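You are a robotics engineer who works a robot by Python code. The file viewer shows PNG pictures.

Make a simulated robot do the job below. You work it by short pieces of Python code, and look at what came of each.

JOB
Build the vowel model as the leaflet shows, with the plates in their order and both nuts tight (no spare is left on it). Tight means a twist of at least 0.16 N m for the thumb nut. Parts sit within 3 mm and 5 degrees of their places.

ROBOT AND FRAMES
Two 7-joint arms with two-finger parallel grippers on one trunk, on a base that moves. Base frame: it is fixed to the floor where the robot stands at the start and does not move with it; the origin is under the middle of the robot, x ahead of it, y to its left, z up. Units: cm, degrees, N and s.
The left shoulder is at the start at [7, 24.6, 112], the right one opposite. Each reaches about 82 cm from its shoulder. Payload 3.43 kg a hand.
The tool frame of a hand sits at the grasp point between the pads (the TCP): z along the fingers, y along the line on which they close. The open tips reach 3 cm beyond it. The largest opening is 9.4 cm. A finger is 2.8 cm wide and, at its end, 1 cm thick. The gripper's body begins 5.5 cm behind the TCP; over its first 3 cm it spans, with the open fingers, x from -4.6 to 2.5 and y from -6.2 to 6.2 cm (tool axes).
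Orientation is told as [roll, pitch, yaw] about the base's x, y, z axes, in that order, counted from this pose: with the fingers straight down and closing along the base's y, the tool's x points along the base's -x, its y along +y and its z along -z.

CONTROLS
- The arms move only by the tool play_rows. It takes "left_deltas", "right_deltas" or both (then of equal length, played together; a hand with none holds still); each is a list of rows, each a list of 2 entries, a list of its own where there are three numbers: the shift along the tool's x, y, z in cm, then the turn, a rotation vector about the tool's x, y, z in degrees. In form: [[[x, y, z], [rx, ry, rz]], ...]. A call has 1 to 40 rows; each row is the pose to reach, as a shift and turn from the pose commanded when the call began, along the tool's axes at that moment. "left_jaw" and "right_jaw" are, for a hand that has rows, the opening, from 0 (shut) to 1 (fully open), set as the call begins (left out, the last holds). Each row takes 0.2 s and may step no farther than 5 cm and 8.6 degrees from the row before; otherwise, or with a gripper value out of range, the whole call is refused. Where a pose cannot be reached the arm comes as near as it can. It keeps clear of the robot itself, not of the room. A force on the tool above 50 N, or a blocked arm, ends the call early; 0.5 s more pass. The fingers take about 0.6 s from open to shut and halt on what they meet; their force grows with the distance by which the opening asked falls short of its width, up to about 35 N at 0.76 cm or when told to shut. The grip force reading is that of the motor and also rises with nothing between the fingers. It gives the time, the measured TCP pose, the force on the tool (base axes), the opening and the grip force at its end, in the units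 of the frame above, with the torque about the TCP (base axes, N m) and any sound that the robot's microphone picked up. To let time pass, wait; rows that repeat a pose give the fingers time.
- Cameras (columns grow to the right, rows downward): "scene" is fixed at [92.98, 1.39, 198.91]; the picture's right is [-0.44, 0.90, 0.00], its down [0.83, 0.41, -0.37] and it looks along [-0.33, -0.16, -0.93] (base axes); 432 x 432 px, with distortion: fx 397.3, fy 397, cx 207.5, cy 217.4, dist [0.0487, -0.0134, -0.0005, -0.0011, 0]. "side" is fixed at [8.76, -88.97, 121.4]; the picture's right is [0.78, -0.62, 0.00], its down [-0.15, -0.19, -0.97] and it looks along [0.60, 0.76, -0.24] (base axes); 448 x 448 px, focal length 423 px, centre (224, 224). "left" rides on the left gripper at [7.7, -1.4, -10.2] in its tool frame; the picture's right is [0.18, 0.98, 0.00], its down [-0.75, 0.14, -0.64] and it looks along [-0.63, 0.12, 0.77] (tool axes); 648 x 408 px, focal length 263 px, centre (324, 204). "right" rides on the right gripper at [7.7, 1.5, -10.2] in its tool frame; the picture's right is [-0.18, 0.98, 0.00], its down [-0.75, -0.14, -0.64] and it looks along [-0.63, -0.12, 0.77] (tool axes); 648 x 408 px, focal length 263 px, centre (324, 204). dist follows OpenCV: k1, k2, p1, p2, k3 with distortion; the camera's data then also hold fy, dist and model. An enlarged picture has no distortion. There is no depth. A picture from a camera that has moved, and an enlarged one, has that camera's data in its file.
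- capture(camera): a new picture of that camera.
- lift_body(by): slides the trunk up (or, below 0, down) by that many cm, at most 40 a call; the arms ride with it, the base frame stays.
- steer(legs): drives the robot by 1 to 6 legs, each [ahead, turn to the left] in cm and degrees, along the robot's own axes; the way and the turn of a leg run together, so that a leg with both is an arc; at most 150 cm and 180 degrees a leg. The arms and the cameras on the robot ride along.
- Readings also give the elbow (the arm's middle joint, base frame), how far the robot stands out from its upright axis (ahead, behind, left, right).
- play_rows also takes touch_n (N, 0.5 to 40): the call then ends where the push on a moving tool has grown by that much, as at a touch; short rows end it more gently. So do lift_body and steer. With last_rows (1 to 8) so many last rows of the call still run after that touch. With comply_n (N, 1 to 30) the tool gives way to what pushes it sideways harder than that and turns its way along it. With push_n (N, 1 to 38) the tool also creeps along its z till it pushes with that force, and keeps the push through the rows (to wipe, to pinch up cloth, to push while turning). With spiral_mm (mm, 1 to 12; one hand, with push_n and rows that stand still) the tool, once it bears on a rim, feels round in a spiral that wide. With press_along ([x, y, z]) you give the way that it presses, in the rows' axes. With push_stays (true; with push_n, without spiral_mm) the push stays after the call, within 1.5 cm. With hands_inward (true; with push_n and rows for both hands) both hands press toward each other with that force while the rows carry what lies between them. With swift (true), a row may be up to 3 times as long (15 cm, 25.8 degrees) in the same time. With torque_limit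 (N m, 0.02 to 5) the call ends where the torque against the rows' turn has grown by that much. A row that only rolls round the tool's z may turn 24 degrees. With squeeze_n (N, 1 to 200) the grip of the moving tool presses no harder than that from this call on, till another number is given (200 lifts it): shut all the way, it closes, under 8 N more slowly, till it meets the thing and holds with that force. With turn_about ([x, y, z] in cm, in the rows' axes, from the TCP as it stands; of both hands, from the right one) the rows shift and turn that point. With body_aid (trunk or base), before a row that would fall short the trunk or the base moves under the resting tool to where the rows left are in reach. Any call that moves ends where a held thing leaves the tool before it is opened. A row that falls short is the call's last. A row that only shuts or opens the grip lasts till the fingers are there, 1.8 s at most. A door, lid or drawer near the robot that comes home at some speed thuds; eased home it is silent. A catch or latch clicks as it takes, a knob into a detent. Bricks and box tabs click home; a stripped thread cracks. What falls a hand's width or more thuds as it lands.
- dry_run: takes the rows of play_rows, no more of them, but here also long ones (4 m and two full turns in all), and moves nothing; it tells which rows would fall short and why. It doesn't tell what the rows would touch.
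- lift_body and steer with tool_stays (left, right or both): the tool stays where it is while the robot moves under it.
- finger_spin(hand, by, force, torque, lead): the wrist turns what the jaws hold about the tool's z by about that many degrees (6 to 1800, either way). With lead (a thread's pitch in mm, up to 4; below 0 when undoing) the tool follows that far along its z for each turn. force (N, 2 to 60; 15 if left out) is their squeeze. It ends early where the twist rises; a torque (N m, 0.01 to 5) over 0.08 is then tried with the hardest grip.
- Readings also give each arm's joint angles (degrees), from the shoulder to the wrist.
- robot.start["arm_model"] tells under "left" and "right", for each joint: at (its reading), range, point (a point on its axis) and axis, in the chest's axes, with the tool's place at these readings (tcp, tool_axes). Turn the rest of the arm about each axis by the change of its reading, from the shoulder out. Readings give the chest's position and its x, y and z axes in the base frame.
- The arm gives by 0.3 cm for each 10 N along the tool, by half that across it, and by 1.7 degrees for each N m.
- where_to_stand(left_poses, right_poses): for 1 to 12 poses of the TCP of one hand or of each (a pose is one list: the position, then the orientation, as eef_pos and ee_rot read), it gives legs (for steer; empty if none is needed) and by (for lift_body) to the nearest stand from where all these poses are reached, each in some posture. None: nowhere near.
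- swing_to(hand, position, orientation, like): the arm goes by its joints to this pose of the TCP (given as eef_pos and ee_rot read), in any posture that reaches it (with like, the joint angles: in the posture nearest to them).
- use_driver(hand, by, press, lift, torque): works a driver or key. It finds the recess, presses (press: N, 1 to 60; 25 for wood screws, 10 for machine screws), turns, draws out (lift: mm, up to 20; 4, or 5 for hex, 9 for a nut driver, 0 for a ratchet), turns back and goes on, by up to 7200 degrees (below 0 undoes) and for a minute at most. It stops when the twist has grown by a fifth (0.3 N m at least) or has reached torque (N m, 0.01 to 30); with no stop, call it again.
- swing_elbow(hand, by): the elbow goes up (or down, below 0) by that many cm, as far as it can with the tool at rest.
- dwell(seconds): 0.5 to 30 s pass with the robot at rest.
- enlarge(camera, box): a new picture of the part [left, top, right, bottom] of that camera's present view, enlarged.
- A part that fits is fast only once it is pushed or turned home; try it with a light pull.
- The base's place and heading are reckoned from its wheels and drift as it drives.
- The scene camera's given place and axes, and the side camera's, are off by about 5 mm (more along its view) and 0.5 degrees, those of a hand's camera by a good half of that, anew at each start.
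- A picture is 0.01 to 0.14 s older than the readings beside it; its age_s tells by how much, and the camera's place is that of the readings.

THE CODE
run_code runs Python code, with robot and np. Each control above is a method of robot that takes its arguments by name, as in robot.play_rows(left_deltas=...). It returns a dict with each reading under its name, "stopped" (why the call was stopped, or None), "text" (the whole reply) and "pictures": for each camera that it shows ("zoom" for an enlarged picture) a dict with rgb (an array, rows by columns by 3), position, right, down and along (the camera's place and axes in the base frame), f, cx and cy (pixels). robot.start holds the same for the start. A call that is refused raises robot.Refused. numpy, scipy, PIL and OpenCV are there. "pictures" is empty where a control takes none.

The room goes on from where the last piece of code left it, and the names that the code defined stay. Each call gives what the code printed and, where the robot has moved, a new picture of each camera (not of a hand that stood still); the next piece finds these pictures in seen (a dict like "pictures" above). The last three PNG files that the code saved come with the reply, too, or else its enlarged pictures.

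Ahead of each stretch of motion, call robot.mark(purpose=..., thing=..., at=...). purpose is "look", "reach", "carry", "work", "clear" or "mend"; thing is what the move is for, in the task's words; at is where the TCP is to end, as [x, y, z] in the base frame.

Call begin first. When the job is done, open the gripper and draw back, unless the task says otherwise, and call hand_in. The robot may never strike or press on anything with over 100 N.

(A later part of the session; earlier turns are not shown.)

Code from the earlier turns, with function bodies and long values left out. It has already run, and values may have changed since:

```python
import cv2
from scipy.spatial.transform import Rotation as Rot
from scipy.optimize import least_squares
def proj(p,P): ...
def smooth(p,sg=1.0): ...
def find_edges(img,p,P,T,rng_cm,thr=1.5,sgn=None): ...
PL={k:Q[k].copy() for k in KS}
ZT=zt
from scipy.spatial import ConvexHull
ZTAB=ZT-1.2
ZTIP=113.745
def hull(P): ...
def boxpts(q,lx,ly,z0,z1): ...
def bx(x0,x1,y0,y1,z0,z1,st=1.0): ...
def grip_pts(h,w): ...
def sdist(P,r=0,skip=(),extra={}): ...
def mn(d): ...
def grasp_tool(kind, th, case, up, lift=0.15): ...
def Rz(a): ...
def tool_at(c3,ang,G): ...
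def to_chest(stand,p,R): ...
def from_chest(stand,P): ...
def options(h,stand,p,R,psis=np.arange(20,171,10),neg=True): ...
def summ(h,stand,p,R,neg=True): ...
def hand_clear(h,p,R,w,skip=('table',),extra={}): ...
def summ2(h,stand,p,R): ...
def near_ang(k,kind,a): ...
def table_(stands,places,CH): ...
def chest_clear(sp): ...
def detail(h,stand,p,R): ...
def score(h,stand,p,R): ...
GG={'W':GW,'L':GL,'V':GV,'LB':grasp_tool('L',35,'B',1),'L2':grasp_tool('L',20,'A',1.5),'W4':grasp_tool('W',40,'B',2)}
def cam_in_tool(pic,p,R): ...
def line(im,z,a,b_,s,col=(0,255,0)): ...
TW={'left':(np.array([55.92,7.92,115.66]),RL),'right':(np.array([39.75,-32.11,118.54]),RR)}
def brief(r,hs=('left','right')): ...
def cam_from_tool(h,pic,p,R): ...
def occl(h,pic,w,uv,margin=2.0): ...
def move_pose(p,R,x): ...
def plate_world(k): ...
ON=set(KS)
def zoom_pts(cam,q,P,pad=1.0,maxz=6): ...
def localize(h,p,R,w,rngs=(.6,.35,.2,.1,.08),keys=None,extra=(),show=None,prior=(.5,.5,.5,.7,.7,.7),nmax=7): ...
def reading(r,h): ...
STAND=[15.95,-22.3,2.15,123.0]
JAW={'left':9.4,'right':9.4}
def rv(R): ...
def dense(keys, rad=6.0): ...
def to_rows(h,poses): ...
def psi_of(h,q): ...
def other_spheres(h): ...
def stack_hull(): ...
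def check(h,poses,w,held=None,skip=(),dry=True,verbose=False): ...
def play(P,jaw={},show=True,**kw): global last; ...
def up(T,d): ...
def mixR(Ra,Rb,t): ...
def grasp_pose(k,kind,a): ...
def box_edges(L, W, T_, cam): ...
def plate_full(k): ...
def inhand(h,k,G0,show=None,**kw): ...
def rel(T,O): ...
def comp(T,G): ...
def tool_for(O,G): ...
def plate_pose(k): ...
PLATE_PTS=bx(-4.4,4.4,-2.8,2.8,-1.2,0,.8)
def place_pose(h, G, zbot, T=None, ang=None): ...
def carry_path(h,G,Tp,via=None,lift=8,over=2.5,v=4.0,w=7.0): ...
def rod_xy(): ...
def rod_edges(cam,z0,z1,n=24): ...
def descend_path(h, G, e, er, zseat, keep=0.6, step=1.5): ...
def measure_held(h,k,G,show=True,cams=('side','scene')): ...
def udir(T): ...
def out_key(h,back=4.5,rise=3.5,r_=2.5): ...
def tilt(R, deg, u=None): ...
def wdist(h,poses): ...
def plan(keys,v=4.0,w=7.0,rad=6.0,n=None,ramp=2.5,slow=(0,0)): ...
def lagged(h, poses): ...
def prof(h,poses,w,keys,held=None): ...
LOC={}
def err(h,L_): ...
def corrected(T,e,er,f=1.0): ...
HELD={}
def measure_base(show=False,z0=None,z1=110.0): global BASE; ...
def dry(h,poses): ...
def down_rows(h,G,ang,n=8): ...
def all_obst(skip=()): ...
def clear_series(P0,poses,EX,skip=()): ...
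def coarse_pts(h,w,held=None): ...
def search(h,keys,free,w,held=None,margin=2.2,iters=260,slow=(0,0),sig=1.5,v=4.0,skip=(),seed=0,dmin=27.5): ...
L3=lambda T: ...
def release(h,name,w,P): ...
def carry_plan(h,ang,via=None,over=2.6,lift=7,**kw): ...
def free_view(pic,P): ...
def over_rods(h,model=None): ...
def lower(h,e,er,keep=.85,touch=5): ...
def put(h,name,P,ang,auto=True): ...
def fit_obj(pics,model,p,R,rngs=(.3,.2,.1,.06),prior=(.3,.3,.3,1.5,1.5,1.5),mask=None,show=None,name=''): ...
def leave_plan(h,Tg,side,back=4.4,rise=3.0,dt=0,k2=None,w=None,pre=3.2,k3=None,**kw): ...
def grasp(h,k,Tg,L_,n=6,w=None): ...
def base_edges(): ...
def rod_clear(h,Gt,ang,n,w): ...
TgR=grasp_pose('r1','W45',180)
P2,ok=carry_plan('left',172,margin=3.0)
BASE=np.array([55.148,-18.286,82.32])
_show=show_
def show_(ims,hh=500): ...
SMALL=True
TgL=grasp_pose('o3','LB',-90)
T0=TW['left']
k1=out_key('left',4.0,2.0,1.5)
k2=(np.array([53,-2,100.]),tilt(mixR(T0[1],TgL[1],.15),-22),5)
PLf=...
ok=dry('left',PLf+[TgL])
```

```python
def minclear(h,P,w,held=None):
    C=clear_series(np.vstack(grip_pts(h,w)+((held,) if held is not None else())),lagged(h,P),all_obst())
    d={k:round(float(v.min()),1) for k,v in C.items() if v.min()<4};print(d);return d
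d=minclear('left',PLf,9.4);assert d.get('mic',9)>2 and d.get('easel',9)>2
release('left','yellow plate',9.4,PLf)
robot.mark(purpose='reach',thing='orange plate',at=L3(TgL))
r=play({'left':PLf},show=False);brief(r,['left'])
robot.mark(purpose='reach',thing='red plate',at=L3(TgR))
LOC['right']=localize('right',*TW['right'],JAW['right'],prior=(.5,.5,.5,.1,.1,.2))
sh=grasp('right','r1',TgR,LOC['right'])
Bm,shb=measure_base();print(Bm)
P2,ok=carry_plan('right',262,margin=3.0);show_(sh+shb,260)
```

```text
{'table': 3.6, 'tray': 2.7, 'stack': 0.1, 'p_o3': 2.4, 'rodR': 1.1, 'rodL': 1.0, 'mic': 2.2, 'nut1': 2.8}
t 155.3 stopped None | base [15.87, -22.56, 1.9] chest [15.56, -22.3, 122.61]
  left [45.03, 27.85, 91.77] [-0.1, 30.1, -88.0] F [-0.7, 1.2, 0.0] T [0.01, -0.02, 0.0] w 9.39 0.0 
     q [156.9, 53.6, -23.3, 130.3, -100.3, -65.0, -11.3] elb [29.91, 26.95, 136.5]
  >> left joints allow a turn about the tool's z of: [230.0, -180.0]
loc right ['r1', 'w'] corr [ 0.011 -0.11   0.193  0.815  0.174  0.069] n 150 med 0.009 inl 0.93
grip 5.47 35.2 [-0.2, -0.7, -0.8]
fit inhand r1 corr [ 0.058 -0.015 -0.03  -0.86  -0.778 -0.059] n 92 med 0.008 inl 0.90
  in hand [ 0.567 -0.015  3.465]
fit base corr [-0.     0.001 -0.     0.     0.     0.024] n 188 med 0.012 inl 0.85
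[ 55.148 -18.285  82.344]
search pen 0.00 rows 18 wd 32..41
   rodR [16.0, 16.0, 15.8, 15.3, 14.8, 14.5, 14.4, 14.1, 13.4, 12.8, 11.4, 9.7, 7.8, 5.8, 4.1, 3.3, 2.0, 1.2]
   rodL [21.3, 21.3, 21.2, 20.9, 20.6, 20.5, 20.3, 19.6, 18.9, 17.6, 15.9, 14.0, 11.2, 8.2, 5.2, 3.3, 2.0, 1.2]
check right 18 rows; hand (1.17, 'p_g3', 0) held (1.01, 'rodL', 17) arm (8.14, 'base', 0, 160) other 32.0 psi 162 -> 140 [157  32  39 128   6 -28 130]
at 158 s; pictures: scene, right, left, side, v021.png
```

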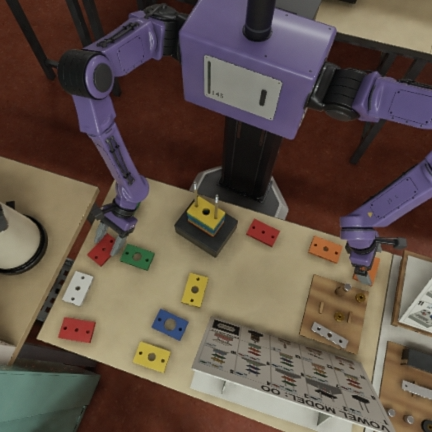

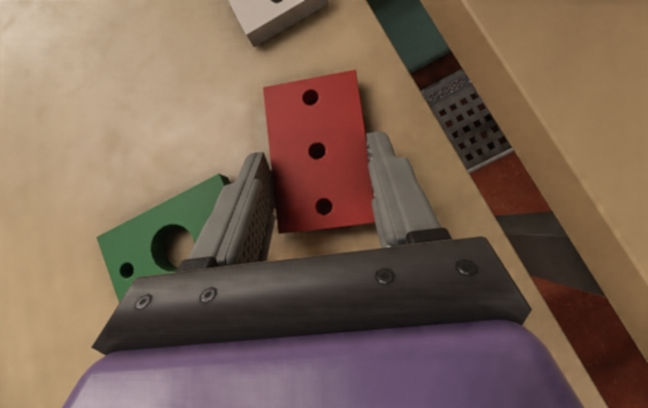

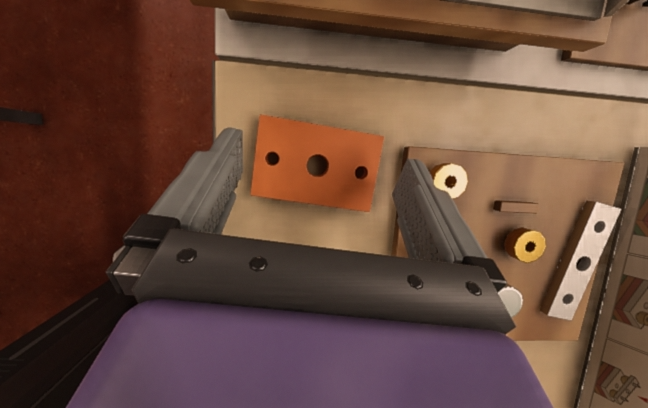

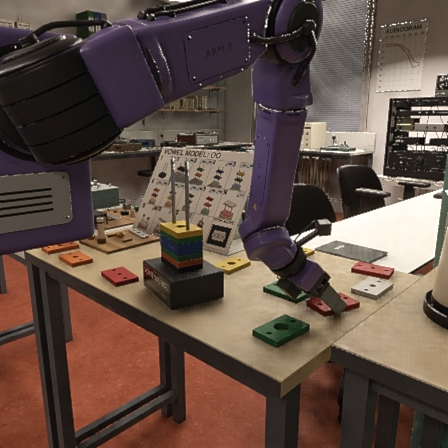

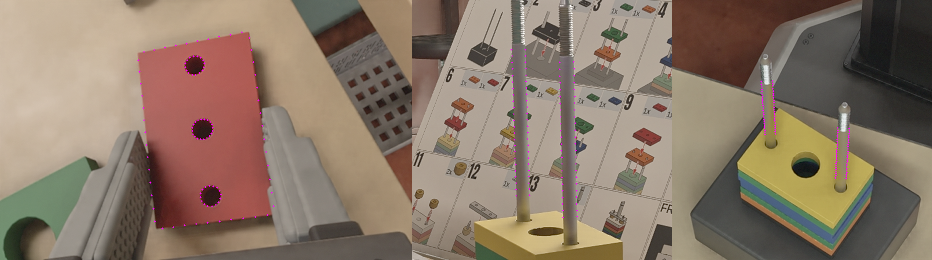

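```python
def localize(h,p,R,w,rngs=(.6,.35,.2,.1,.08),keys=None,extra=(),show=None,prior=(.5,.5,.5,.15,.15,.25),nmax=7):
    full=robot.capture(camera=h)['pictures'][h];q=cam_from_tool(h,full,p,R);items=[]
    for k in (keys if keys is not None else ON):
        P,T=plate_world(k)
        if ((P-q['position'])@q['along']).min()<2: continue
        uv=proj(q,P);vis=(uv[:,0]>0)&(uv[:,0]<648)&(uv[:,1]>0)&(uv[:,1]<408)&~occl(h,full,w,uv)&~held_occl(h,full,uv)
        if vis.mean()>.35: items.append((np.linalg.norm(P.mean(0)-q['position'])/vis.mean(),k,P,T))
    items=sorted(items,key=lambda a:a[0])[:nmax];obs=[]
    for _,k,P,T in items+[(0,*e) for e in extra]:
        z=zoom_pts(h,q,P,max(rngs[0],.5)+.3)
        if z is not None: obs.append((k,z,P,T))
    x=np.zeros(6)
    for rg in rngs:
        pp,RR_=move_pose(p,R,x);E=[]
        for k,z,P,T in obs:
            qq=cam_from_tool(h,z,pp,RR_);ok,tg,n,pc=find_edges(smooth(z,1.0 if rg<.25 else 2.0),qq,P,T,rg,thr=2.0)
            ok&=~occl(h,z,w,proj(qq,P))&~held_occl(h,z,proj(qq,P));E.append((ok,tg,n,pc))
        def raw(x):
            pp,RR_=move_pose(p,R,x)
            return np.concatenate([(((proj(cam_from_tool(h,z,pp,RR_),P)-tg)*n).sum(1)/pc)[ok] for (k,z,P,T),(ok,tg,n,pc) in zip(obs,E)])
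        def res(x):
            r=raw(x)/(rg*.25);return np.concatenate([x/prior,np.sign(r)*np.sqrt(np.log1p(r*r))])
        x=least_squares(res,x).x
    pp,RR_=move_pose(p,R,x);e=np.abs(raw(x))
    print('loc',h,[a[0] for a in obs],'corr',x,'n',len(e),'med %.3f inl %.2f'%(np.median(e),(e<.03).mean()))
    if show is not None:
        im=full['rgb'].copy();qq=cam_from_tool(h,full,pp,RR_)
        for k,z,P,T in obs:
            for u in proj(qq,P): cv2.circle(im,tuple(u.astype(int)),0,(255,0,255),-1)
        show.append(im)
    return pp,RR_,(float(np.median(e)),float((e<.03).mean()))
HBOX={}
def held_occl(h,pic,uv):
    if h not in HELD: return np.zeros(len(uv),bool)
    k,G=HELD[h];B_=HBOX.get(k,bx(-4.4,4.4,-2.8,2.8,-1.2,0,9))@G[1].T+G[0]
    Eq=ConvexHull(proj(cam_from_tool(h,pic,np.zeros(3),np.eye(3)),B_)).equations
    return (uv@Eq[:,:2].T+Eq[:,2]).max(1)<1.5*pic['f']/263
assert ok
put('right','red plate',P2,262);
```

```text
carried None [155.4, 34.3, 40.5, 127.9, -0.3, -28.9, 135.2] 5.47
fit inhand r1 corr [-0.027  0.012  0.033  0.766  0.117  0.644] n 91 med 0.010 inl 0.90
loc right ['y1', 'b3', 'y3', 'o2', 'w', 'rod0', 'rod1'] corr [ 0.235 -0.026  0.17   0.102  0.024  0.23 ] n 497 med 0.007 inl 0.95
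fit ['side', 'scene'] corr [ 0.044  0.009  0.035  0.528 -0.034 -0.197] n 242 med 0.013 inl 0.76
  e [ 0.244 -0.016  0.193] [0.366 0.006 0.131] diff 0.06
t 169.3 stopped None | base [15.87, -22.56, 1.9] chest [15.6, -22.28, 122.66]
  right [54.42, -21.25, 102.88] [0.3, 45.4, -97.5] F [0.9, -0.5, -0.6] T [0.02, 0.02, 0.02] w 5.47 35.1 
     q [132.6, 29.3, 36.0, 130.0, -11.6, -3.3, 116.0] elb [44.87, -58.38, 138.81]
  >> right joints allow a turn about the tool's z of: [140.0, -360.0]
fit inhand r1 corr [ 0.06   0.022 -0.099  0.852 -0.887  0.193] n 81 med 0.008 inl 0.84
fit ['side', 'scene'] corr [-0.014 -0.016  0.024  0.515  0.441 -0.19 ] n 218 med 0.016 inl 0.69
  gap 0.03 off [-0.029 -0.015]
at 169 s; pictures: scene, right, side, v022.png, v023.png
```

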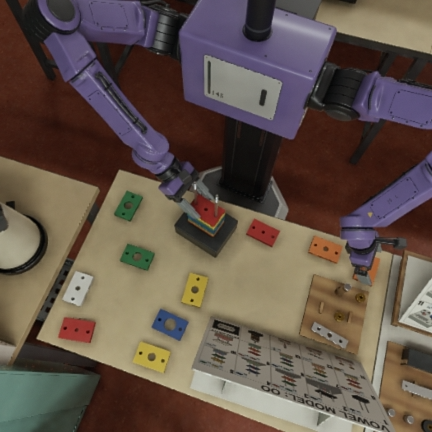

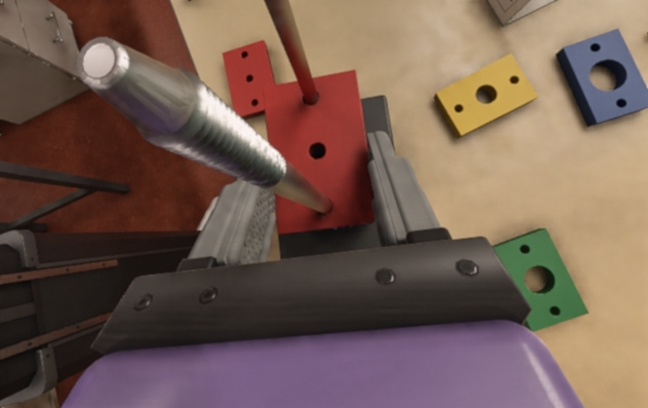

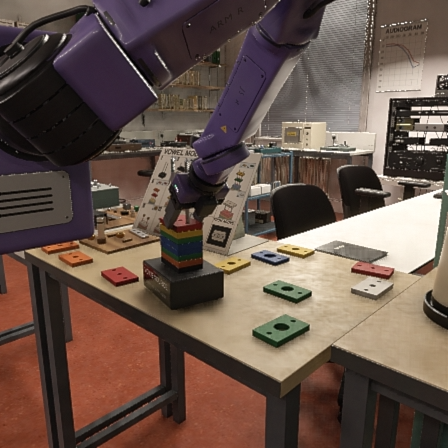

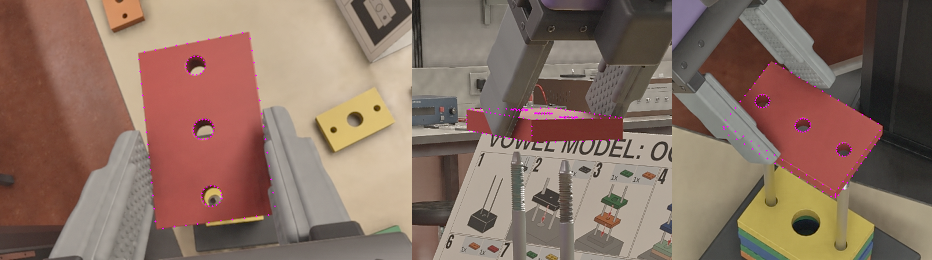

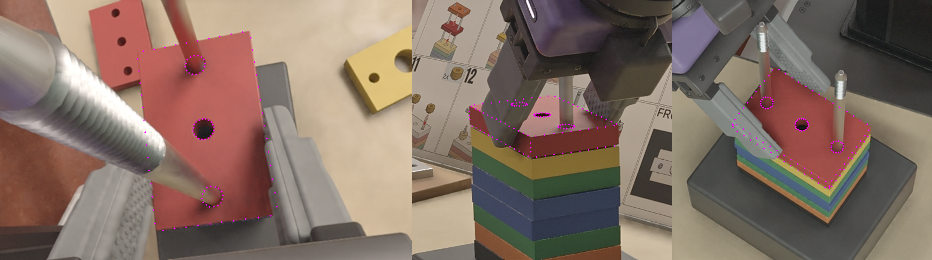

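```python
NST=8
TgR=grasp_pose('g3','W45',-90)
PRt,ok=leave_plan('right',TgR,[10,-6,-2.5],back=6.5,rise=1.0,w=6.8,k3=(*up(TgR,[0,0,8]),3))
assert ok;minclear('right',PRt,6.8)
release('right','red plate',6.8,PRt)
robot.mark(purpose='reach',thing='green plate',at=L3(TgR))
r=play({'right':PRt},show=False);brief(r,['right'])
robot.mark(purpose='reach',thing='orange plate',at=L3(TgL))
LOC['left']=localize('left',*TW['left'],9.4,prior=(.5,.5,.5,.08,.08,.25))
sh=grasp('left','o3',TgL,LOC['left'])
Bm,shb=measure_base();print(Bm)
T0=TW['left'];Tp=place_pose('left',HELD['left'][1],ZTIP+1,ang=172)
P2,ok=carry_plan('left',172,via=(np.array([60,2,Tp[0][2]-1]),mixR(T0[1],Tp[1],.6),12),margin=3.0,lift=6,iters=500);show_(sh+shb,260)
minclear('left',P2,8.8,PLATE_PTS@HELD['left'][1][1].T+HELD['left'][1][0]);print([L3(a) for a in P2[::2]])
```

```text
search pen 0.49 rows 14 wd 31..53
   stack [0.3, 0.3, 0.5, 1.0, 2.4, 3.9, 3.8, 3.5, 3.6, 4.9, 5.9, 7.7, 10.0, 11.1]
   rodR [1.4, 1.6, 2.1, 2.7, 2.5, 2.2, 2.2, 3.0, 5.0, 7.6, 10.3, 12.9, 15.1, 16.4]
check right 14 rows; hand (0.34, 'stack', 0) held None arm (7.3, 'lamp', 13, 130) other 31.6 psi 134 -> 130 [100  34  41  75   8 -56  89]
{'table': 3.6, 'stack': 0.3, 'p_g3': 2.4, 'rodR': 1.4, 'rodL': 3.9}
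t 173.2 stopped None | base [15.87, -22.56, 1.9] chest [15.58, -22.26, 122.62]
  right [71.95, -35.73, 91.58] [0.0, 45.1, -83.5] F [0.3, -0.6, -0.7] T [0.03, 0.04, 0.0] w 6.8 0.1 
     q [96.8, 37.0, 46.9, 75.1, 1.4, -57.0, 92.7] elb [48.56, -61.46, 123.88]
  >> right joints allow a turn about the tool's z of: [100.0, -300.0]
loc left ['o3'] corr [ 0.155  0.079  0.085 -0.002 -0.    -0.04 ] n 100 med 0.006 inl 1.00
grip 8.73 34.4 [0.6, 0.4, 0.5]
fit inhand o3 corr [-0.001 -0.01   0.013  0.295 -0.291  0.121] n 92 med 0.005 inl 0.98
  in hand [-0.035 -0.01   2.647]
fit base corr [-0.015 -0.015  0.     0.     0.     0.056] n 185 med 0.012 inl 0.84
[ 55.133 -18.301  82.376]
search pen 0.69 rows 21 wd 28..34
   rodR [39.8, 39.7, 39.0, 37.1, 34.6, 32.0, 29.5, 27.3, 24.8, 22.7, 20.8, 18.7, 16.2, 13.6, 11.2, 8.9, 6.5, 4.5, 3.4, 2.0, 1.2]
   rodL [33.8, 33.8, 33.0, 31.1, 28.6, 26.0, 23.5, 21.0, 18.7, 16.8, 14.9, 12.7, 10.1, 7.8, 5.4, 3.4, 2.9, 2.8, 3.1, 2.0, 1.2]
check left 21 rows; hand (1.33, 'tray', 0) held (1.01, 'rodL', 20) arm (7.63, 'easel', 12, 110) other 21.5 psi 147 -> 110 [ 120   33   89  130  -60 -102  -60]
DRY: left hand would fall short: row 8, 9, 10, 11, 12, 13, 14, 15, 16, 17, 18, 19, 20, 21, 22, 23, 24, 25, 26, 27, 28, 29 (row 8: the arm would meet the robot's body; short by 1.0 cm and 1.0 degrees; another posture of the arm reaches the last pose; with body_aid the robot looks for a place from which the rows are in reach)
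{'table': -0.1, 'tray': 1.3, 'rodR': 1.2, 'rodL': 1.2, 'mic': 2.8, 'nut1': 2.7}
[[45.2, 27.8, 88.9], [45.6, 26.6, 95.0], [47.7, 21.6, 100.5], [49.9, 16.3, 105.8], [52.1, 11.0, 111.0], [54.0, 5.2, 115.9], [54.8, -0.8, 118.8], [54.8, -6.1, 120.1], [54.3, -11.2, 120.4], [53.8, -16.3, 120.4], [53.9, -18.1, 118.2]]
at 176 s; pictures: scene, right, left, side, v024.png
```

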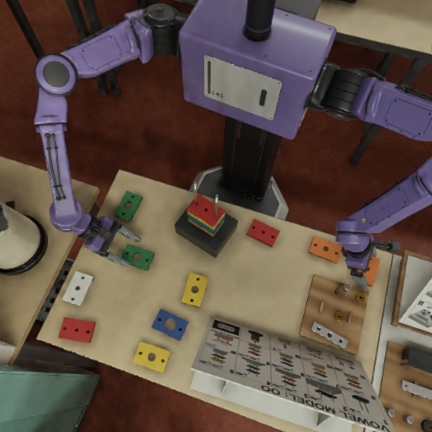

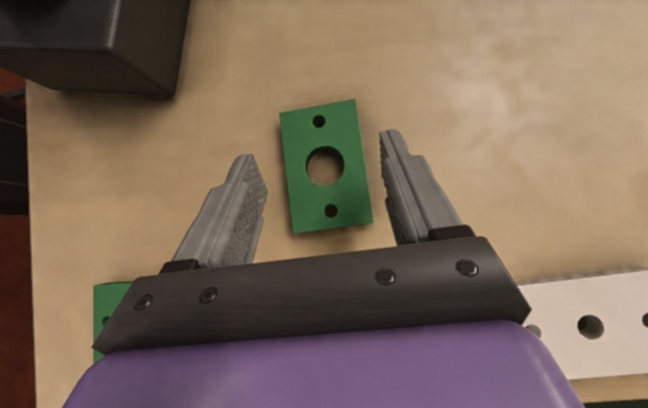

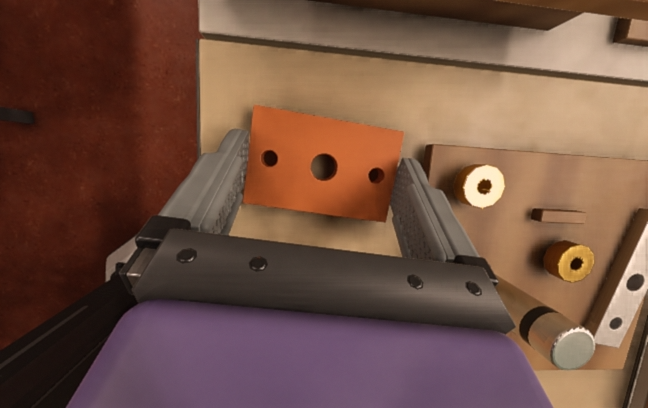

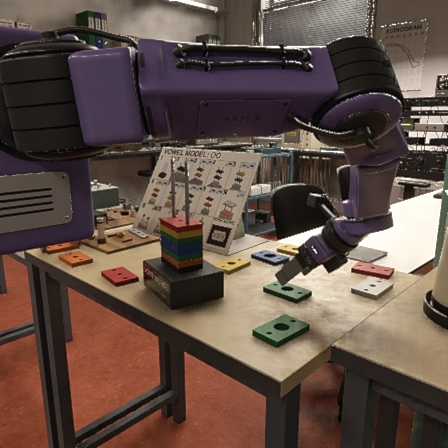

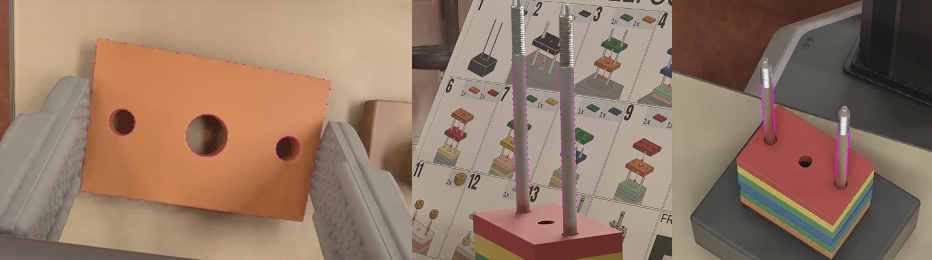

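```python
G=HELD['left'][1];HP=PLATE_PTS@G[1].T+G[0]
cands=[]
for a,b_,f1,f2 in[([50,16,97],[66,0,112],.25,.75),([52,18,100],[66,2,116],.2,.6),([50,14,96],[65,-4,108],.4,.9)]:
    ks=[T0,(*up(T0,6),3),(np.array(a,float),mixR(T0[1],Tp[1],f1),7),(np.array(b_,float),mixR(T0[1],Tp[1],f2),9),(Tp[0]+[2.5,3,3.2],Tp[1],3),Tp]
    P=search('left',ks,[2,3],8.8,held=HP,margin=3,iters=200,dmin=30);ok=dry('left',P+down_rows('left',G,172,n=5));cands.append((ok,P));print(ok,wdist('left',P))
    if ok: break
P2=P;minclear('left',P2,8.8,HP);check('left',P2,8.8,held=HP,skip=('table',),dry=False)
```

```text
search pen 0.67 rows 23 wd 30..36
   rodR [39.8, 39.8, 38.4, 35.2, 31.3, 27.6, 24.5, 22.5, 21.2, 20.2, 19.6, 19.1, 18.6, 18.2, 17.6, 16.5, 14.5, 11.8, 8.6, 5.6, 3.3, 1.8, 1.2]
   rodL [33.8, 33.8, 32.5, 29.2, 25.3, 21.6, 18.4, 16.3, 14.9, 13.9, 13.4, 12.7, 12.4, 12.3, 11.9, 11.0, 9.6, 7.2, 4.0, 2.9, 2.9, 1.8, 1.2]
True [33 32 30 30 30 31 31 31 32 32 33 34 35 36 36 36 36 35 34 33 33 32 32]
{'table': -0.1, 'tray': 1.3, 'rodR': 1.2, 'rodL': 1.2, 'mic': 2.9, 'nut1': 2.7}
check left 23 rows; hand (1.29, 'tray', 0) held (1.01, 'rodL', 22) arm (np.float64(7.81), 'chest', 22, 140) other 21.5 psi 147 -> 140 [152  26  64 130 -55 -70 -76]
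at 176 s; pictures: scene, side
```

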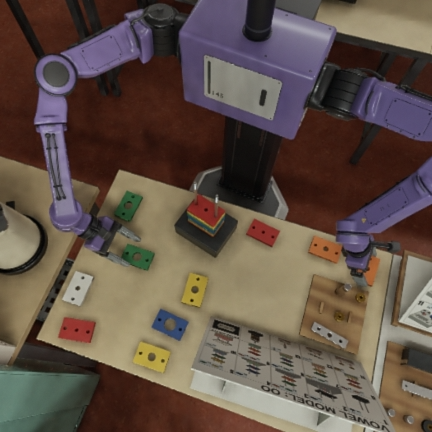

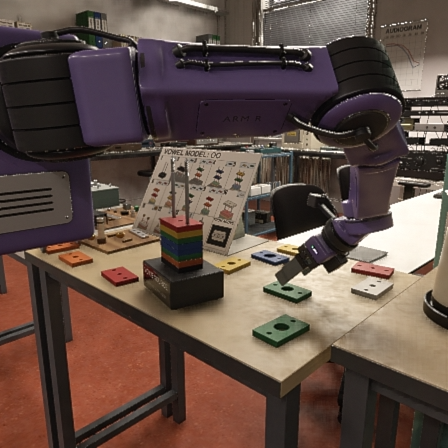

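```python
assert ok
put('left','orange plate',P2,172,auto=False);
```

```text
carried None [152.1, 26.5, 63.5, 130.2, -54.3, -69.4, -76.2] 8.73
fit inhand o3 corr [-0.027 -0.011  0.029 -0.651 -0.089 -0.42 ] n 92 med 0.010 inl 0.83
loc left ['y1', 'g3', 'g2', 'o2', 'rod0', 'rod1'] corr [ 0.25   0.16   0.072 -0.052  0.099 -0.06 ] n 397 med 0.009 inl 0.95
fit ['scene'] corr [-0.011 -0.013 -0.007  0.478  0.182 -0.009] n 121 med 0.011 inl 0.90
  e [0.24  0.15  0.066] [ 0.187  0.19  -0.064] diff 0.02
NOT LOWERED
at 181 s; pictures: scene, left, side, v025.png
```

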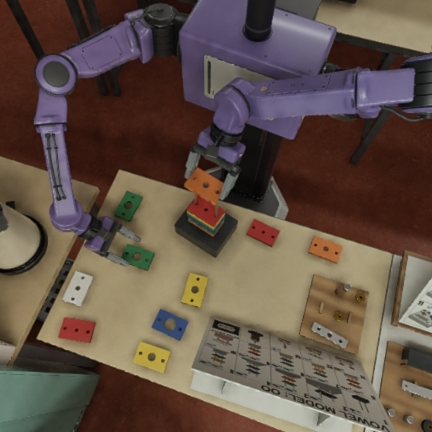

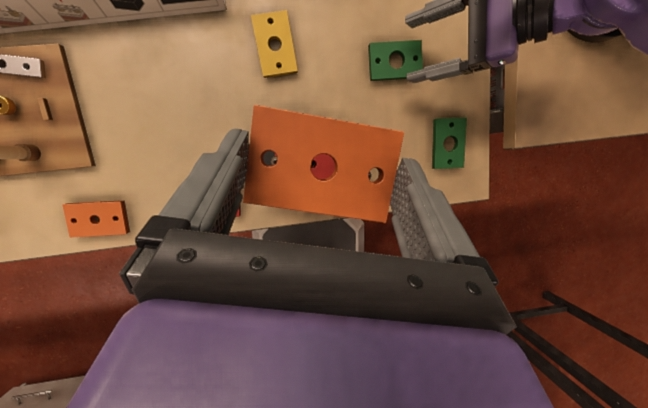

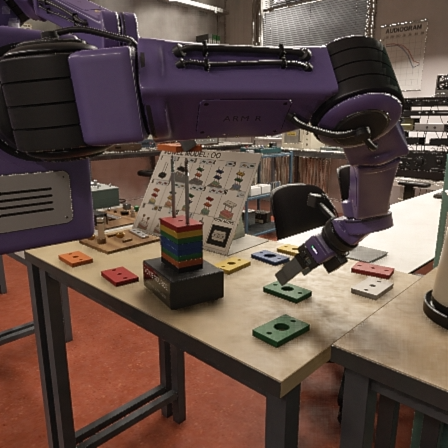

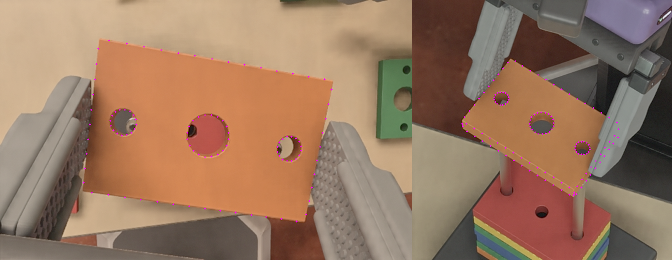

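```python
gap,r=lower('left',*put.e,keep=.92)
assert not r['stopped'] and abs(gap)<.25
NST=9
TgL=grasp_pose('y1','L',90);T0=TW['left'];k1=out_key('left',5.0,2.0,1.5)
PLf=search('left',[T0,k1,(np.array([52,-4,104.]),tilt(mixR(T0[1],TgL[1],.1),-12),4),(np.array([66,-3,100.]),mixR(T0[1],TgL[1],.7),6),(*up(TgL,7.5),3),up(TgL,3.2)],[1,2,3],9.4,slow=(7,0),iters=500)
check('left',PLf,9.4,skip=('table',),dry=False);ok=dry('left',PLf+[TgL]);print(ok,[L3(a) for a in PLf[::2]]);d=minclear('left',PLf,9.4)
```

```text
t 187.7 stopped None | base [15.87, -22.56, 1.9] chest [15.76, -22.19, 122.82]
  left [53.36, -18.3, 104.49] [-0.2, 30.8, 172.1] F [0.7, 0.3, 0.0] T [-0.01, 0.0, 0.0] w 8.73 34.8 
     q [140.3, 12.4, 52.0, 135.3, -87.9, -56.9, -51.9] elb [41.36, 7.39, 144.03]
  >> left joints allow a turn about the tool's z of: [120.0, -220.0]
fit inhand o3 corr [ 0.042  0.004 -0.039  0.495 -0.118  0.417] n 85 med 0.008 inl 0.88
fit ['side', 'scene'] corr [ 0.023 -0.071  0.112  0.161 -0.387 -0.076] n 206 med 0.017 inl 0.76
  gap 0.13 off [ 0.014 -0.076]
search pen 0.24 rows 25 wd 28..52
   stack [0.0, 0.1, 0.2, 0.9, 2.0, 2.6, 2.5, 2.2, 2.1, 3.5, 4.0, 4.4, 4.7, 5.0, 5.2, 5.8, 7.1, 7.7, 7.5, 6.2, 5.1, 5.2, 5.8, 6.5, 6.6]
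   rodR [1.3, 1.2, 1.2, 1.4, 2.1, 2.6, 3.4, 6.0, 9.1, 11.1, 11.6, 11.7, 12.2, 12.9, 14.0, 15.4, 16.2, 16.9, 16.0, 15.1, 14.3, 13.9, 13.8, 13.9, 14.0]
   rodL [0.9, 0.9, 1.0, 1.3, 2.2, 4.0, 2.8, 2.7, 3.7, 5.0, 5.3, 5.3, 5.9, 7.1, 8.7, 9.3, 10.3, 10.8, 10.1, 9.7, 9.7, 9.8, 10.1, 10.8, 11.1]
check left 25 rows; hand (0.05, 'stack', 0) held None arm (np.float64(6.52), 'chest', 3, 140) other 17.6 psi 143 -> 130 [104  24  43  80 -23 -39 -53]
True [[53.5, -18.2, 104.5], [51.7, -17.7, 106.4], [50.2, -15.5, 108.1], [50.7, -9.1, 107.6], [52.2, -3.5, 106.5], [55.4, -3.1, 104.7], [58.8, -3.5, 102.7], [62.3, -3.9, 100.8], [65.5, -4.8, 99.1], [68.3, -6.4, 97.7], [70.7, -8.9, 96.8], [72.8, -11.6, 94.5], [73.0, -11.8, 91.6]]
{'leaflet': 3.4, 'base': 2.7, 'table': 3.7, 'stack': 0.0, 'p_b3': 3.2, 'p_y1': 2.5, 'rodR': 1.2, 'rodL': 0.9}
at 188 s; pictures: scene, left, side, v026.png
```

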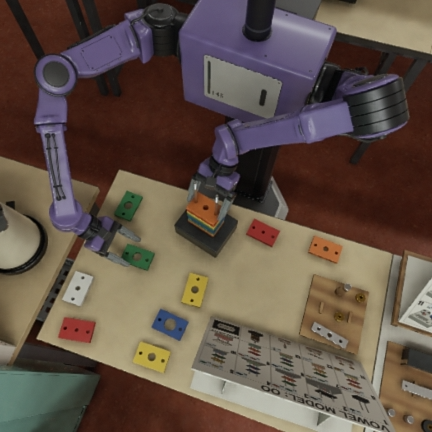

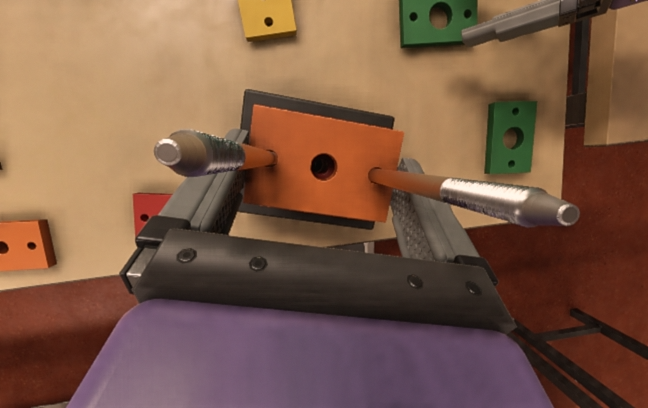

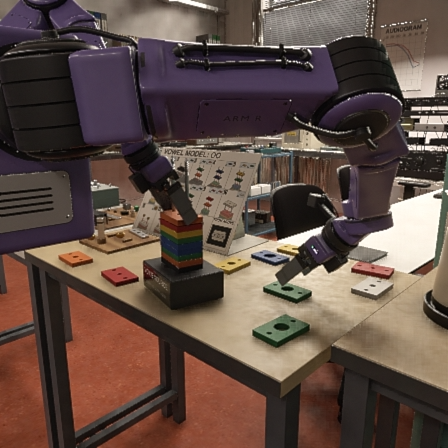

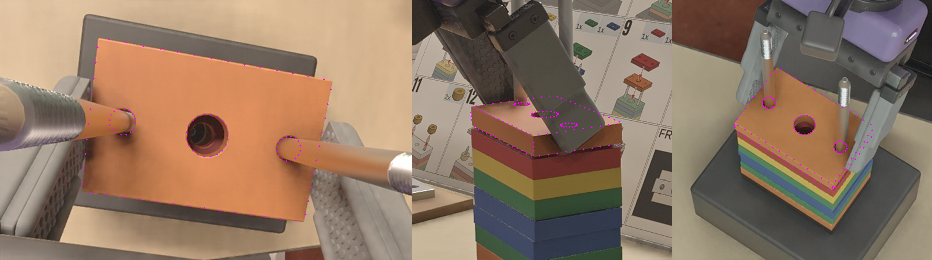

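```python
assert ok
release('left','orange plate',9.4,PLf)
robot.mark(purpose='reach',thing='yellow plate',at=L3(TgL))
r=play({'left':PLf},show=False);brief(r,['left'])
LOC['left']=localize('left',*TW['left'],9.4)
sh=grasp('left','y1',TgL,LOC['left'])
Bm,shb=measure_base();print(Bm)
P2,ok=carry_plan('left',172,margin=3.0);show_(sh+shb,260)
d=minclear('left',P2,8.8,PLATE_PTS@HELD['left'][1][1].T+HELD['left'][1][0])
```

```text
t 193.7 stopped None | base [15.87, -22.56, 1.9] chest [15.66, -22.1, 122.62]
  left [72.77, -11.82, 91.69] [0.0, -29.8, -79.0] F [0.5, 0.1, 0.3] T [0.02, -0.02, -0.01] w 9.41 0.0 
     q [104.9, 23.0, 41.3, 80.6, -20.0, -38.2, -54.7] elb [48.18, 13.07, 127.39]
  >> left joints allow a turn about the tool's z of: [140.0, -270.0]
loc left ['y1', 'y3', 'g3', 'b3', 'w'] corr [ 0.077  0.164  0.004  0.295  0.131 -0.098] n 431 med 0.008 inl 0.96
grip 8.72 35.3 [-0.5, 0.2, 1.0]
fit inhand y1 corr [-0.003 -0.01   0.07   0.153  0.05  -0.188] n 110 med 0.007 inl 0.93
  in hand [ 0.205 -0.01   2.604]
fit base corr [0.004 0.002 0.    0.    0.    0.172] n 190 med 0.012 inl 0.83
[ 55.152 -18.284  82.492]
search pen 0.00 rows 15 wd 32..52
   rodR [14.2, 14.2, 14.0, 13.3, 12.3, 11.3, 10.1, 8.7, 7.4, 6.5, 5.2, 3.6, 3.0, 2.0, 1.2]
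   rodL [11.4, 11.4, 11.2, 10.4, 9.1, 7.5, 5.9, 5.2, 5.2, 5.3, 4.6, 3.6, 3.0, 2.0, 1.2]
check left 15 rows; hand (1.6, 'rodR', 14) held (1.01, 'rodL', 14) arm (np.float64(8.03), 'chest', 14, 140) other 17.0 psi 131 -> 140 [152  26  64 130 -54 -70 104]
{'leaflet': 2.8, 'base': 3.8, 'table': -0.0, 'p_b3': 3.1, 'rodR': 1.2, 'rodL': 1.2}
at 197 s; pictures: scene, left, side, v027.png
```

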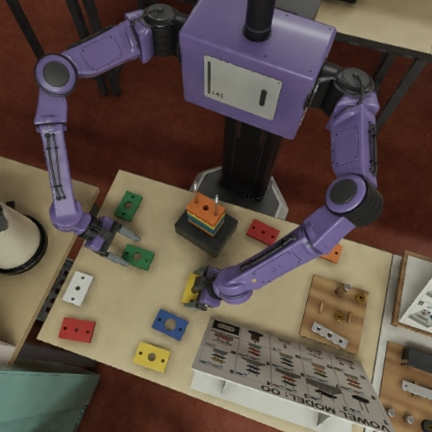

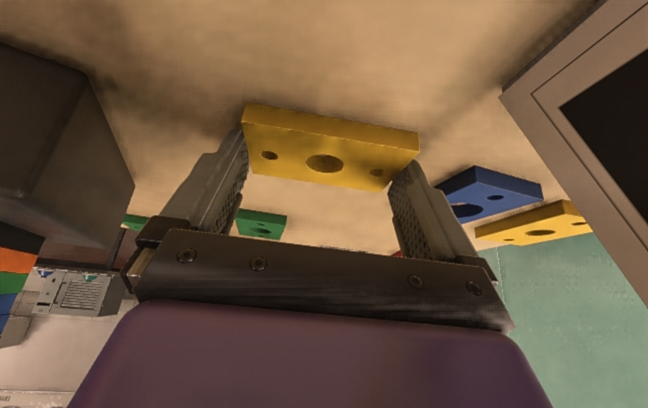

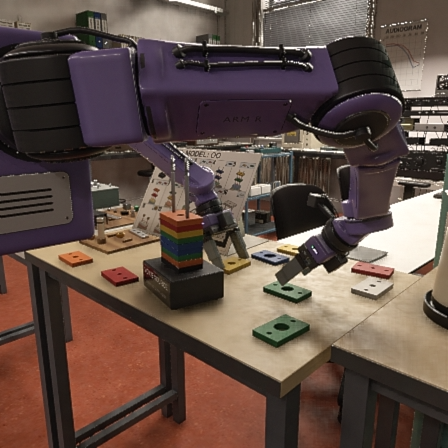

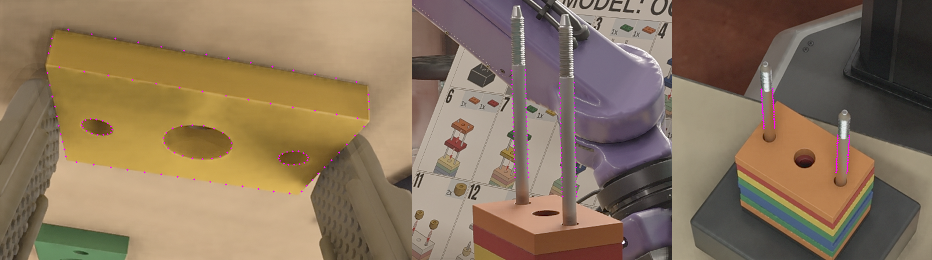

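```python
assert ok
gap,r=put('left','yellow plate',P2,172)
assert not r['stopped'] and abs(gap)<.25
NST=10
TgL=grasp_pose('b3','L',180);T0=TW['left'];k1=out_key('left',4.4,3.0,1.5)
PLf=search('left',[T0,(k1[0],tilt(k1[1],-4),1.5),(np.array([53,-4,110.]),tilt(T0[1],-15),5),(np.array([72,-5,105.]),mixR(T0[1],TgL[1],.7),8),(*up(TgL,[-1,0,8]),3),up(TgL,3.2)],[1,2,3],9.4,slow=(7,0),iters=500)
check('left',PLf,9.4,skip=('table',),dry=False);ok=dry('left',PLf+[TgL]);print(ok,[L3(a) for a in PLf[::2]]);d=minclear('left',PLf,9.4)
detail('left',STAND,*TgL)
```

```text
carried None [168.4, 16.2, 51.8, 129.9, -44.4, -52.1, 90.1] 8.72
fit inhand y1 corr [-0.01   0.004  0.004  0.009  0.514  0.058] n 110 med 0.008 inl 1.00
loc left ['g3', 'b3', 'w', 'rod0', 'rod1'] corr [-0.056  0.162 -0.116 -0.123 -0.06  -0.132] n 353 med 0.007 inl 0.85
fit ['scene'] corr [-0.064 -0.021 -0.01   0.135 -0.223  0.145] n 122 med 0.012 inl 0.86
  e [-0.086  0.144 -0.12 ] [-0.055 -0.172 -0.059] diff 0.07
t 206.2 stopped None | base [15.87, -22.56, 1.9] chest [15.61, -22.35, 122.75]
  left [53.79, -18.25, 105.97] [0.2, -30.2, -8.0] F [-0.3, 0.8, -0.3] T [-0.04, -0.02, 0.01] w 8.72 34.8 
     q [148.4, 9.0, 49.1, 134.4, -82.7, -47.9, 121.8] elb [38.38, 5.67, 146.23]
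  >> left joints allow a turn about the tool's z of: [290.0, -50.0]
fit inhand y1 corr [-0.005 -0.007  0.015 -0.198  0.006 -0.001] n 107 med 0.009 inl 0.93
fit ['side', 'scene'] corr [ 0.063  0.047  0.159 -0.044  0.188 -0.239] n 216 med 0.017 inl 0.69
  gap 0.19 off [0.07  0.036]
search pen 0.25 rows 20 wd 28..57
   stack [0.1, 0.1, 0.2, 1.0, 2.1, 3.0, 3.1, 2.9, 2.4, 2.2, 2.4, 2.7, 4.9, 6.4, 4.3, 3.5, 4.6, 9.0, 9.0, 9.0]
   rodR [1.1, 1.1, 1.2, 1.2, 1.8, 2.6, 2.8, 4.1, 6.7, 8.6, 9.6, 10.4, 11.5, 11.2, 10.6, 10.5, 10.8, 12.0, 13.4, 14.0]
   rodL [1.0, 1.0, 1.0, 1.1, 1.7, 2.9, 3.2, 2.2, 1.7, 2.2, 3.2, 4.5, 6.0, 5.0, 4.9, 5.8, 7.9, 9.9, 11.6, 12.3]
check left 20 rows; hand (0.12, 'stack', 0) held None arm (4.74, 'rodL', 19, 120) other 11.7 psi 151 -> 120 [ 92   7  57  60 -86 -54  80]
True [[53.9, -18.2, 105.9], [52.1, -17.9, 107.7], [49.9, -16.8, 110.0], [51.4, -11.2, 109.4], [55.7, -5.6, 108.3], [63.2, -6.2, 107.3], [70.3, -7.7, 105.5], [76.3, -10.5, 101.9], [81.5, -13.8, 97.5], [83.7, -14.7, 92.0]]
{'leaflet': 2.2, 'table': 3.7, 'stack': 0.1, 'p_b3': 2.5, 'rodR': 1.1, 'rodL': 1.0}
    30 [  47   -1  139   55 -145  -82   59] (1.7, 'rodL') 8
    50 [  55    6  121   55 -131  -79   67] (3.05, 'rodL') 26
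    70 [  64    9  103   55 -119  -73   73] (4.08, 'rodL') 32
    90 [  74   10   84   55 -107  -65   77] (4.64, 'rodL') 33
    110 [ 84   7  65  55 -95 -56  79] (4.66, 'rodL') 30
    130 [ 92   2  47  55 -81 -46  78] (4.16, 'rodL') 25
    150 [ 98  -6  30  55 -65 -36  74] (2.88, 'rodL') 17
    170 [102 -15  13  55 -41 -27  62] (1.15, 'rodL') 8
at 206 s; pictures: scene, left, side, v028.png, v029.png
```

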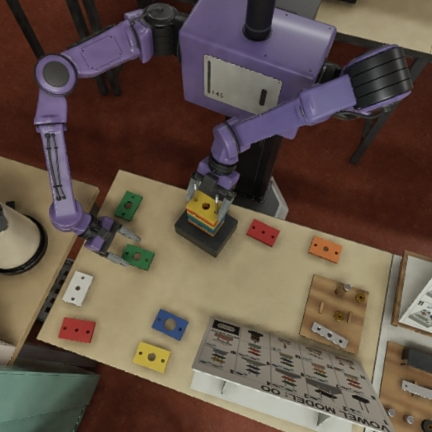

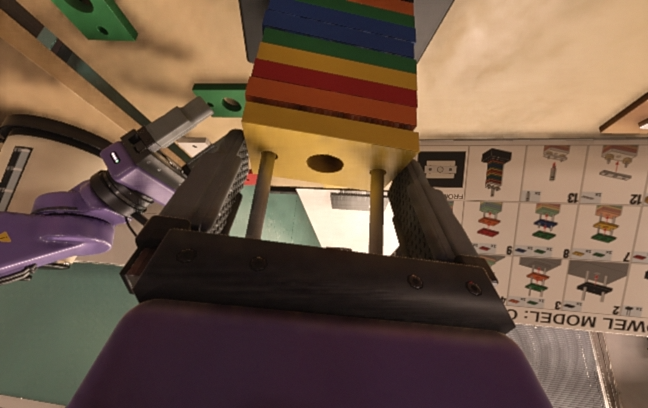

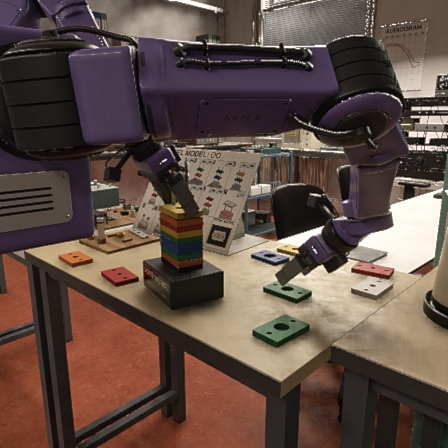

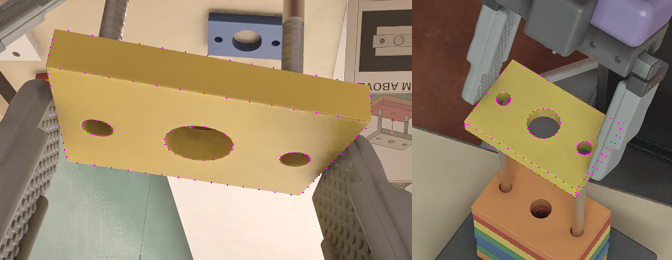

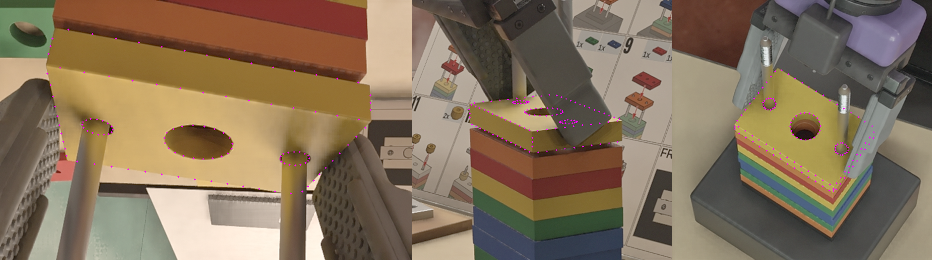

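```python
def descend_path(h,G,e,er,zseat,keep=.6,step=1.5):
    def tgt(z_,t):
        f=1-(1-keep)*t;ee=e*f;ee[2]=e[2]*(1-t)+t*(max(e[2],0)*keep+.04)
        O=comp(place_pose(h,G,z_),G);return tool_for((O[0]-ee,Rot.from_rotvec(np.radians(-er*f)).as_matrix()@O[1]),G)
    z0=comp(TW[h],G)[0][2]-1.2;zs=[z0-.15,z0-.45,z0-.9];n=int(np.ceil((zs[-1]-zseat-.5)/step))
    zs+=list(np.linspace(zs[-1],zseat+.5,n+1)[1:])+[zseat+.2,zseat+.05,zseat]
    return [tgt(z_,np.clip((ZTIP-1.5-z_)/(ZTIP-1.5-zseat),0,1)) for z_ in zs]
Wt=(np.array([66,1,106.]),mixR(T0[1],TgL[1],.7))
PLf=search('left',[T0,(k1[0],tilt(k1[1],-4),1.5),(np.array([52.5,-3,109.]),tilt(T0[1],-15),5),Wt],[1,2],9.4,slow=(7,0),iters=300,margin=2.5)
assert dry('left',PLf);d=minclear('left',PLf,9.4)
release('left','yellow plate',9.4,PLf)
robot.mark(purpose='reach',thing='blue plate',at=L3(TgL))
r=play({'left':PLf},show=False);brief(r,['left'])
robot.mark(purpose='reach',thing='green plate',at=L3(TgR))
LOC['right']=localize('right',*TW['right'],JAW['right'],prior=(.5,.5,.5,.1,.1,.2))
sh=grasp('right','g3',TgR,LOC['right'])
Bm,shb=measure_base();print(Bm)
P2,ok=carry_plan('right',262,margin=3.0);show_(sh+shb,260)
```

```text
search pen 0.47 rows 15 wd 28..34
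   stack [0.1, 0.1, 0.1, 0.9, 2.0, 3.1, 3.6, 3.2, 2.8, 2.4, 4.3, 6.4, 7.8, 8.7, 9.2]
   rodR [1.0, 1.0, 1.0, 1.3, 1.9, 2.8, 3.2, 3.5, 5.7, 8.7, 11.7, 13.9, 15.1, 16.0, 16.8]
   rodL [1.0, 0.9, 0.9, 0.9, 1.6, 2.9, 4.4, 3.1, 2.7, 3.4, 5.5, 7.5, 8.7, 9.7, 10.6]
{'stack': 0.1, 'rodR': 1.0, 'rodL': 0.9}
t 210.2 stopped None | base [15.87, -22.56, 1.9] chest [15.58, -22.34, 122.73]
  left [65.75, 0.85, 106.08] [0.0, -29.8, -1.1] F [0.4, 0.6, 0.4] T [0.0, 0.02, 0.03] w 9.39 0.1 
     q [140.7, 47.8, 33.6, 124.4, -86.9, -55.4, 85.7] elb [36.12, 23.41, 137.25]
  >> left joints allow a turn about the tool's z of: [250.0, -80.0]
loc right ['g3', 'w'] corr [0.056 0.017 0.239 0.076 0.103 0.19 ] n 142 med 0.009 inl 0.94
grip 5.51 35.3 [-0.6, 0.6, 0.2]
fit inhand g3 corr [ 0.023 -0.022 -0.024  0.151 -0.363 -0.09 ] n 93 med 0.008 inl 0.92
  in hand [ 0.533 -0.022  3.471]
fit base corr [-0.009 -0.009  0.     0.     0.     0.174] n 190 med 0.012 inl 0.81
[ 55.139 -18.295  82.494]
search pen 0.00 rows 14 wd 33..54
   rodR [15.3, 15.3, 15.1, 14.3, 13.1, 11.8, 10.5, 9.2, 7.8, 5.9, 3.8, 3.0, 2.0, 1.2]
   rodL [18.4, 18.4, 18.2, 17.3, 15.9, 14.4, 12.9, 11.2, 9.2, 6.7, 4.2, 3.0, 2.0, 1.2]
check right 14 rows; hand (2.96, 'rodR', 13) held (1.01, 'rodL', 13) arm (7.34, 'lamp', 0, 120) other 14.8 psi 124 -> 130 [150  39  47 129 -20 -30 153]
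at 213 s; pictures: scene, right, left, side, v030.png
```

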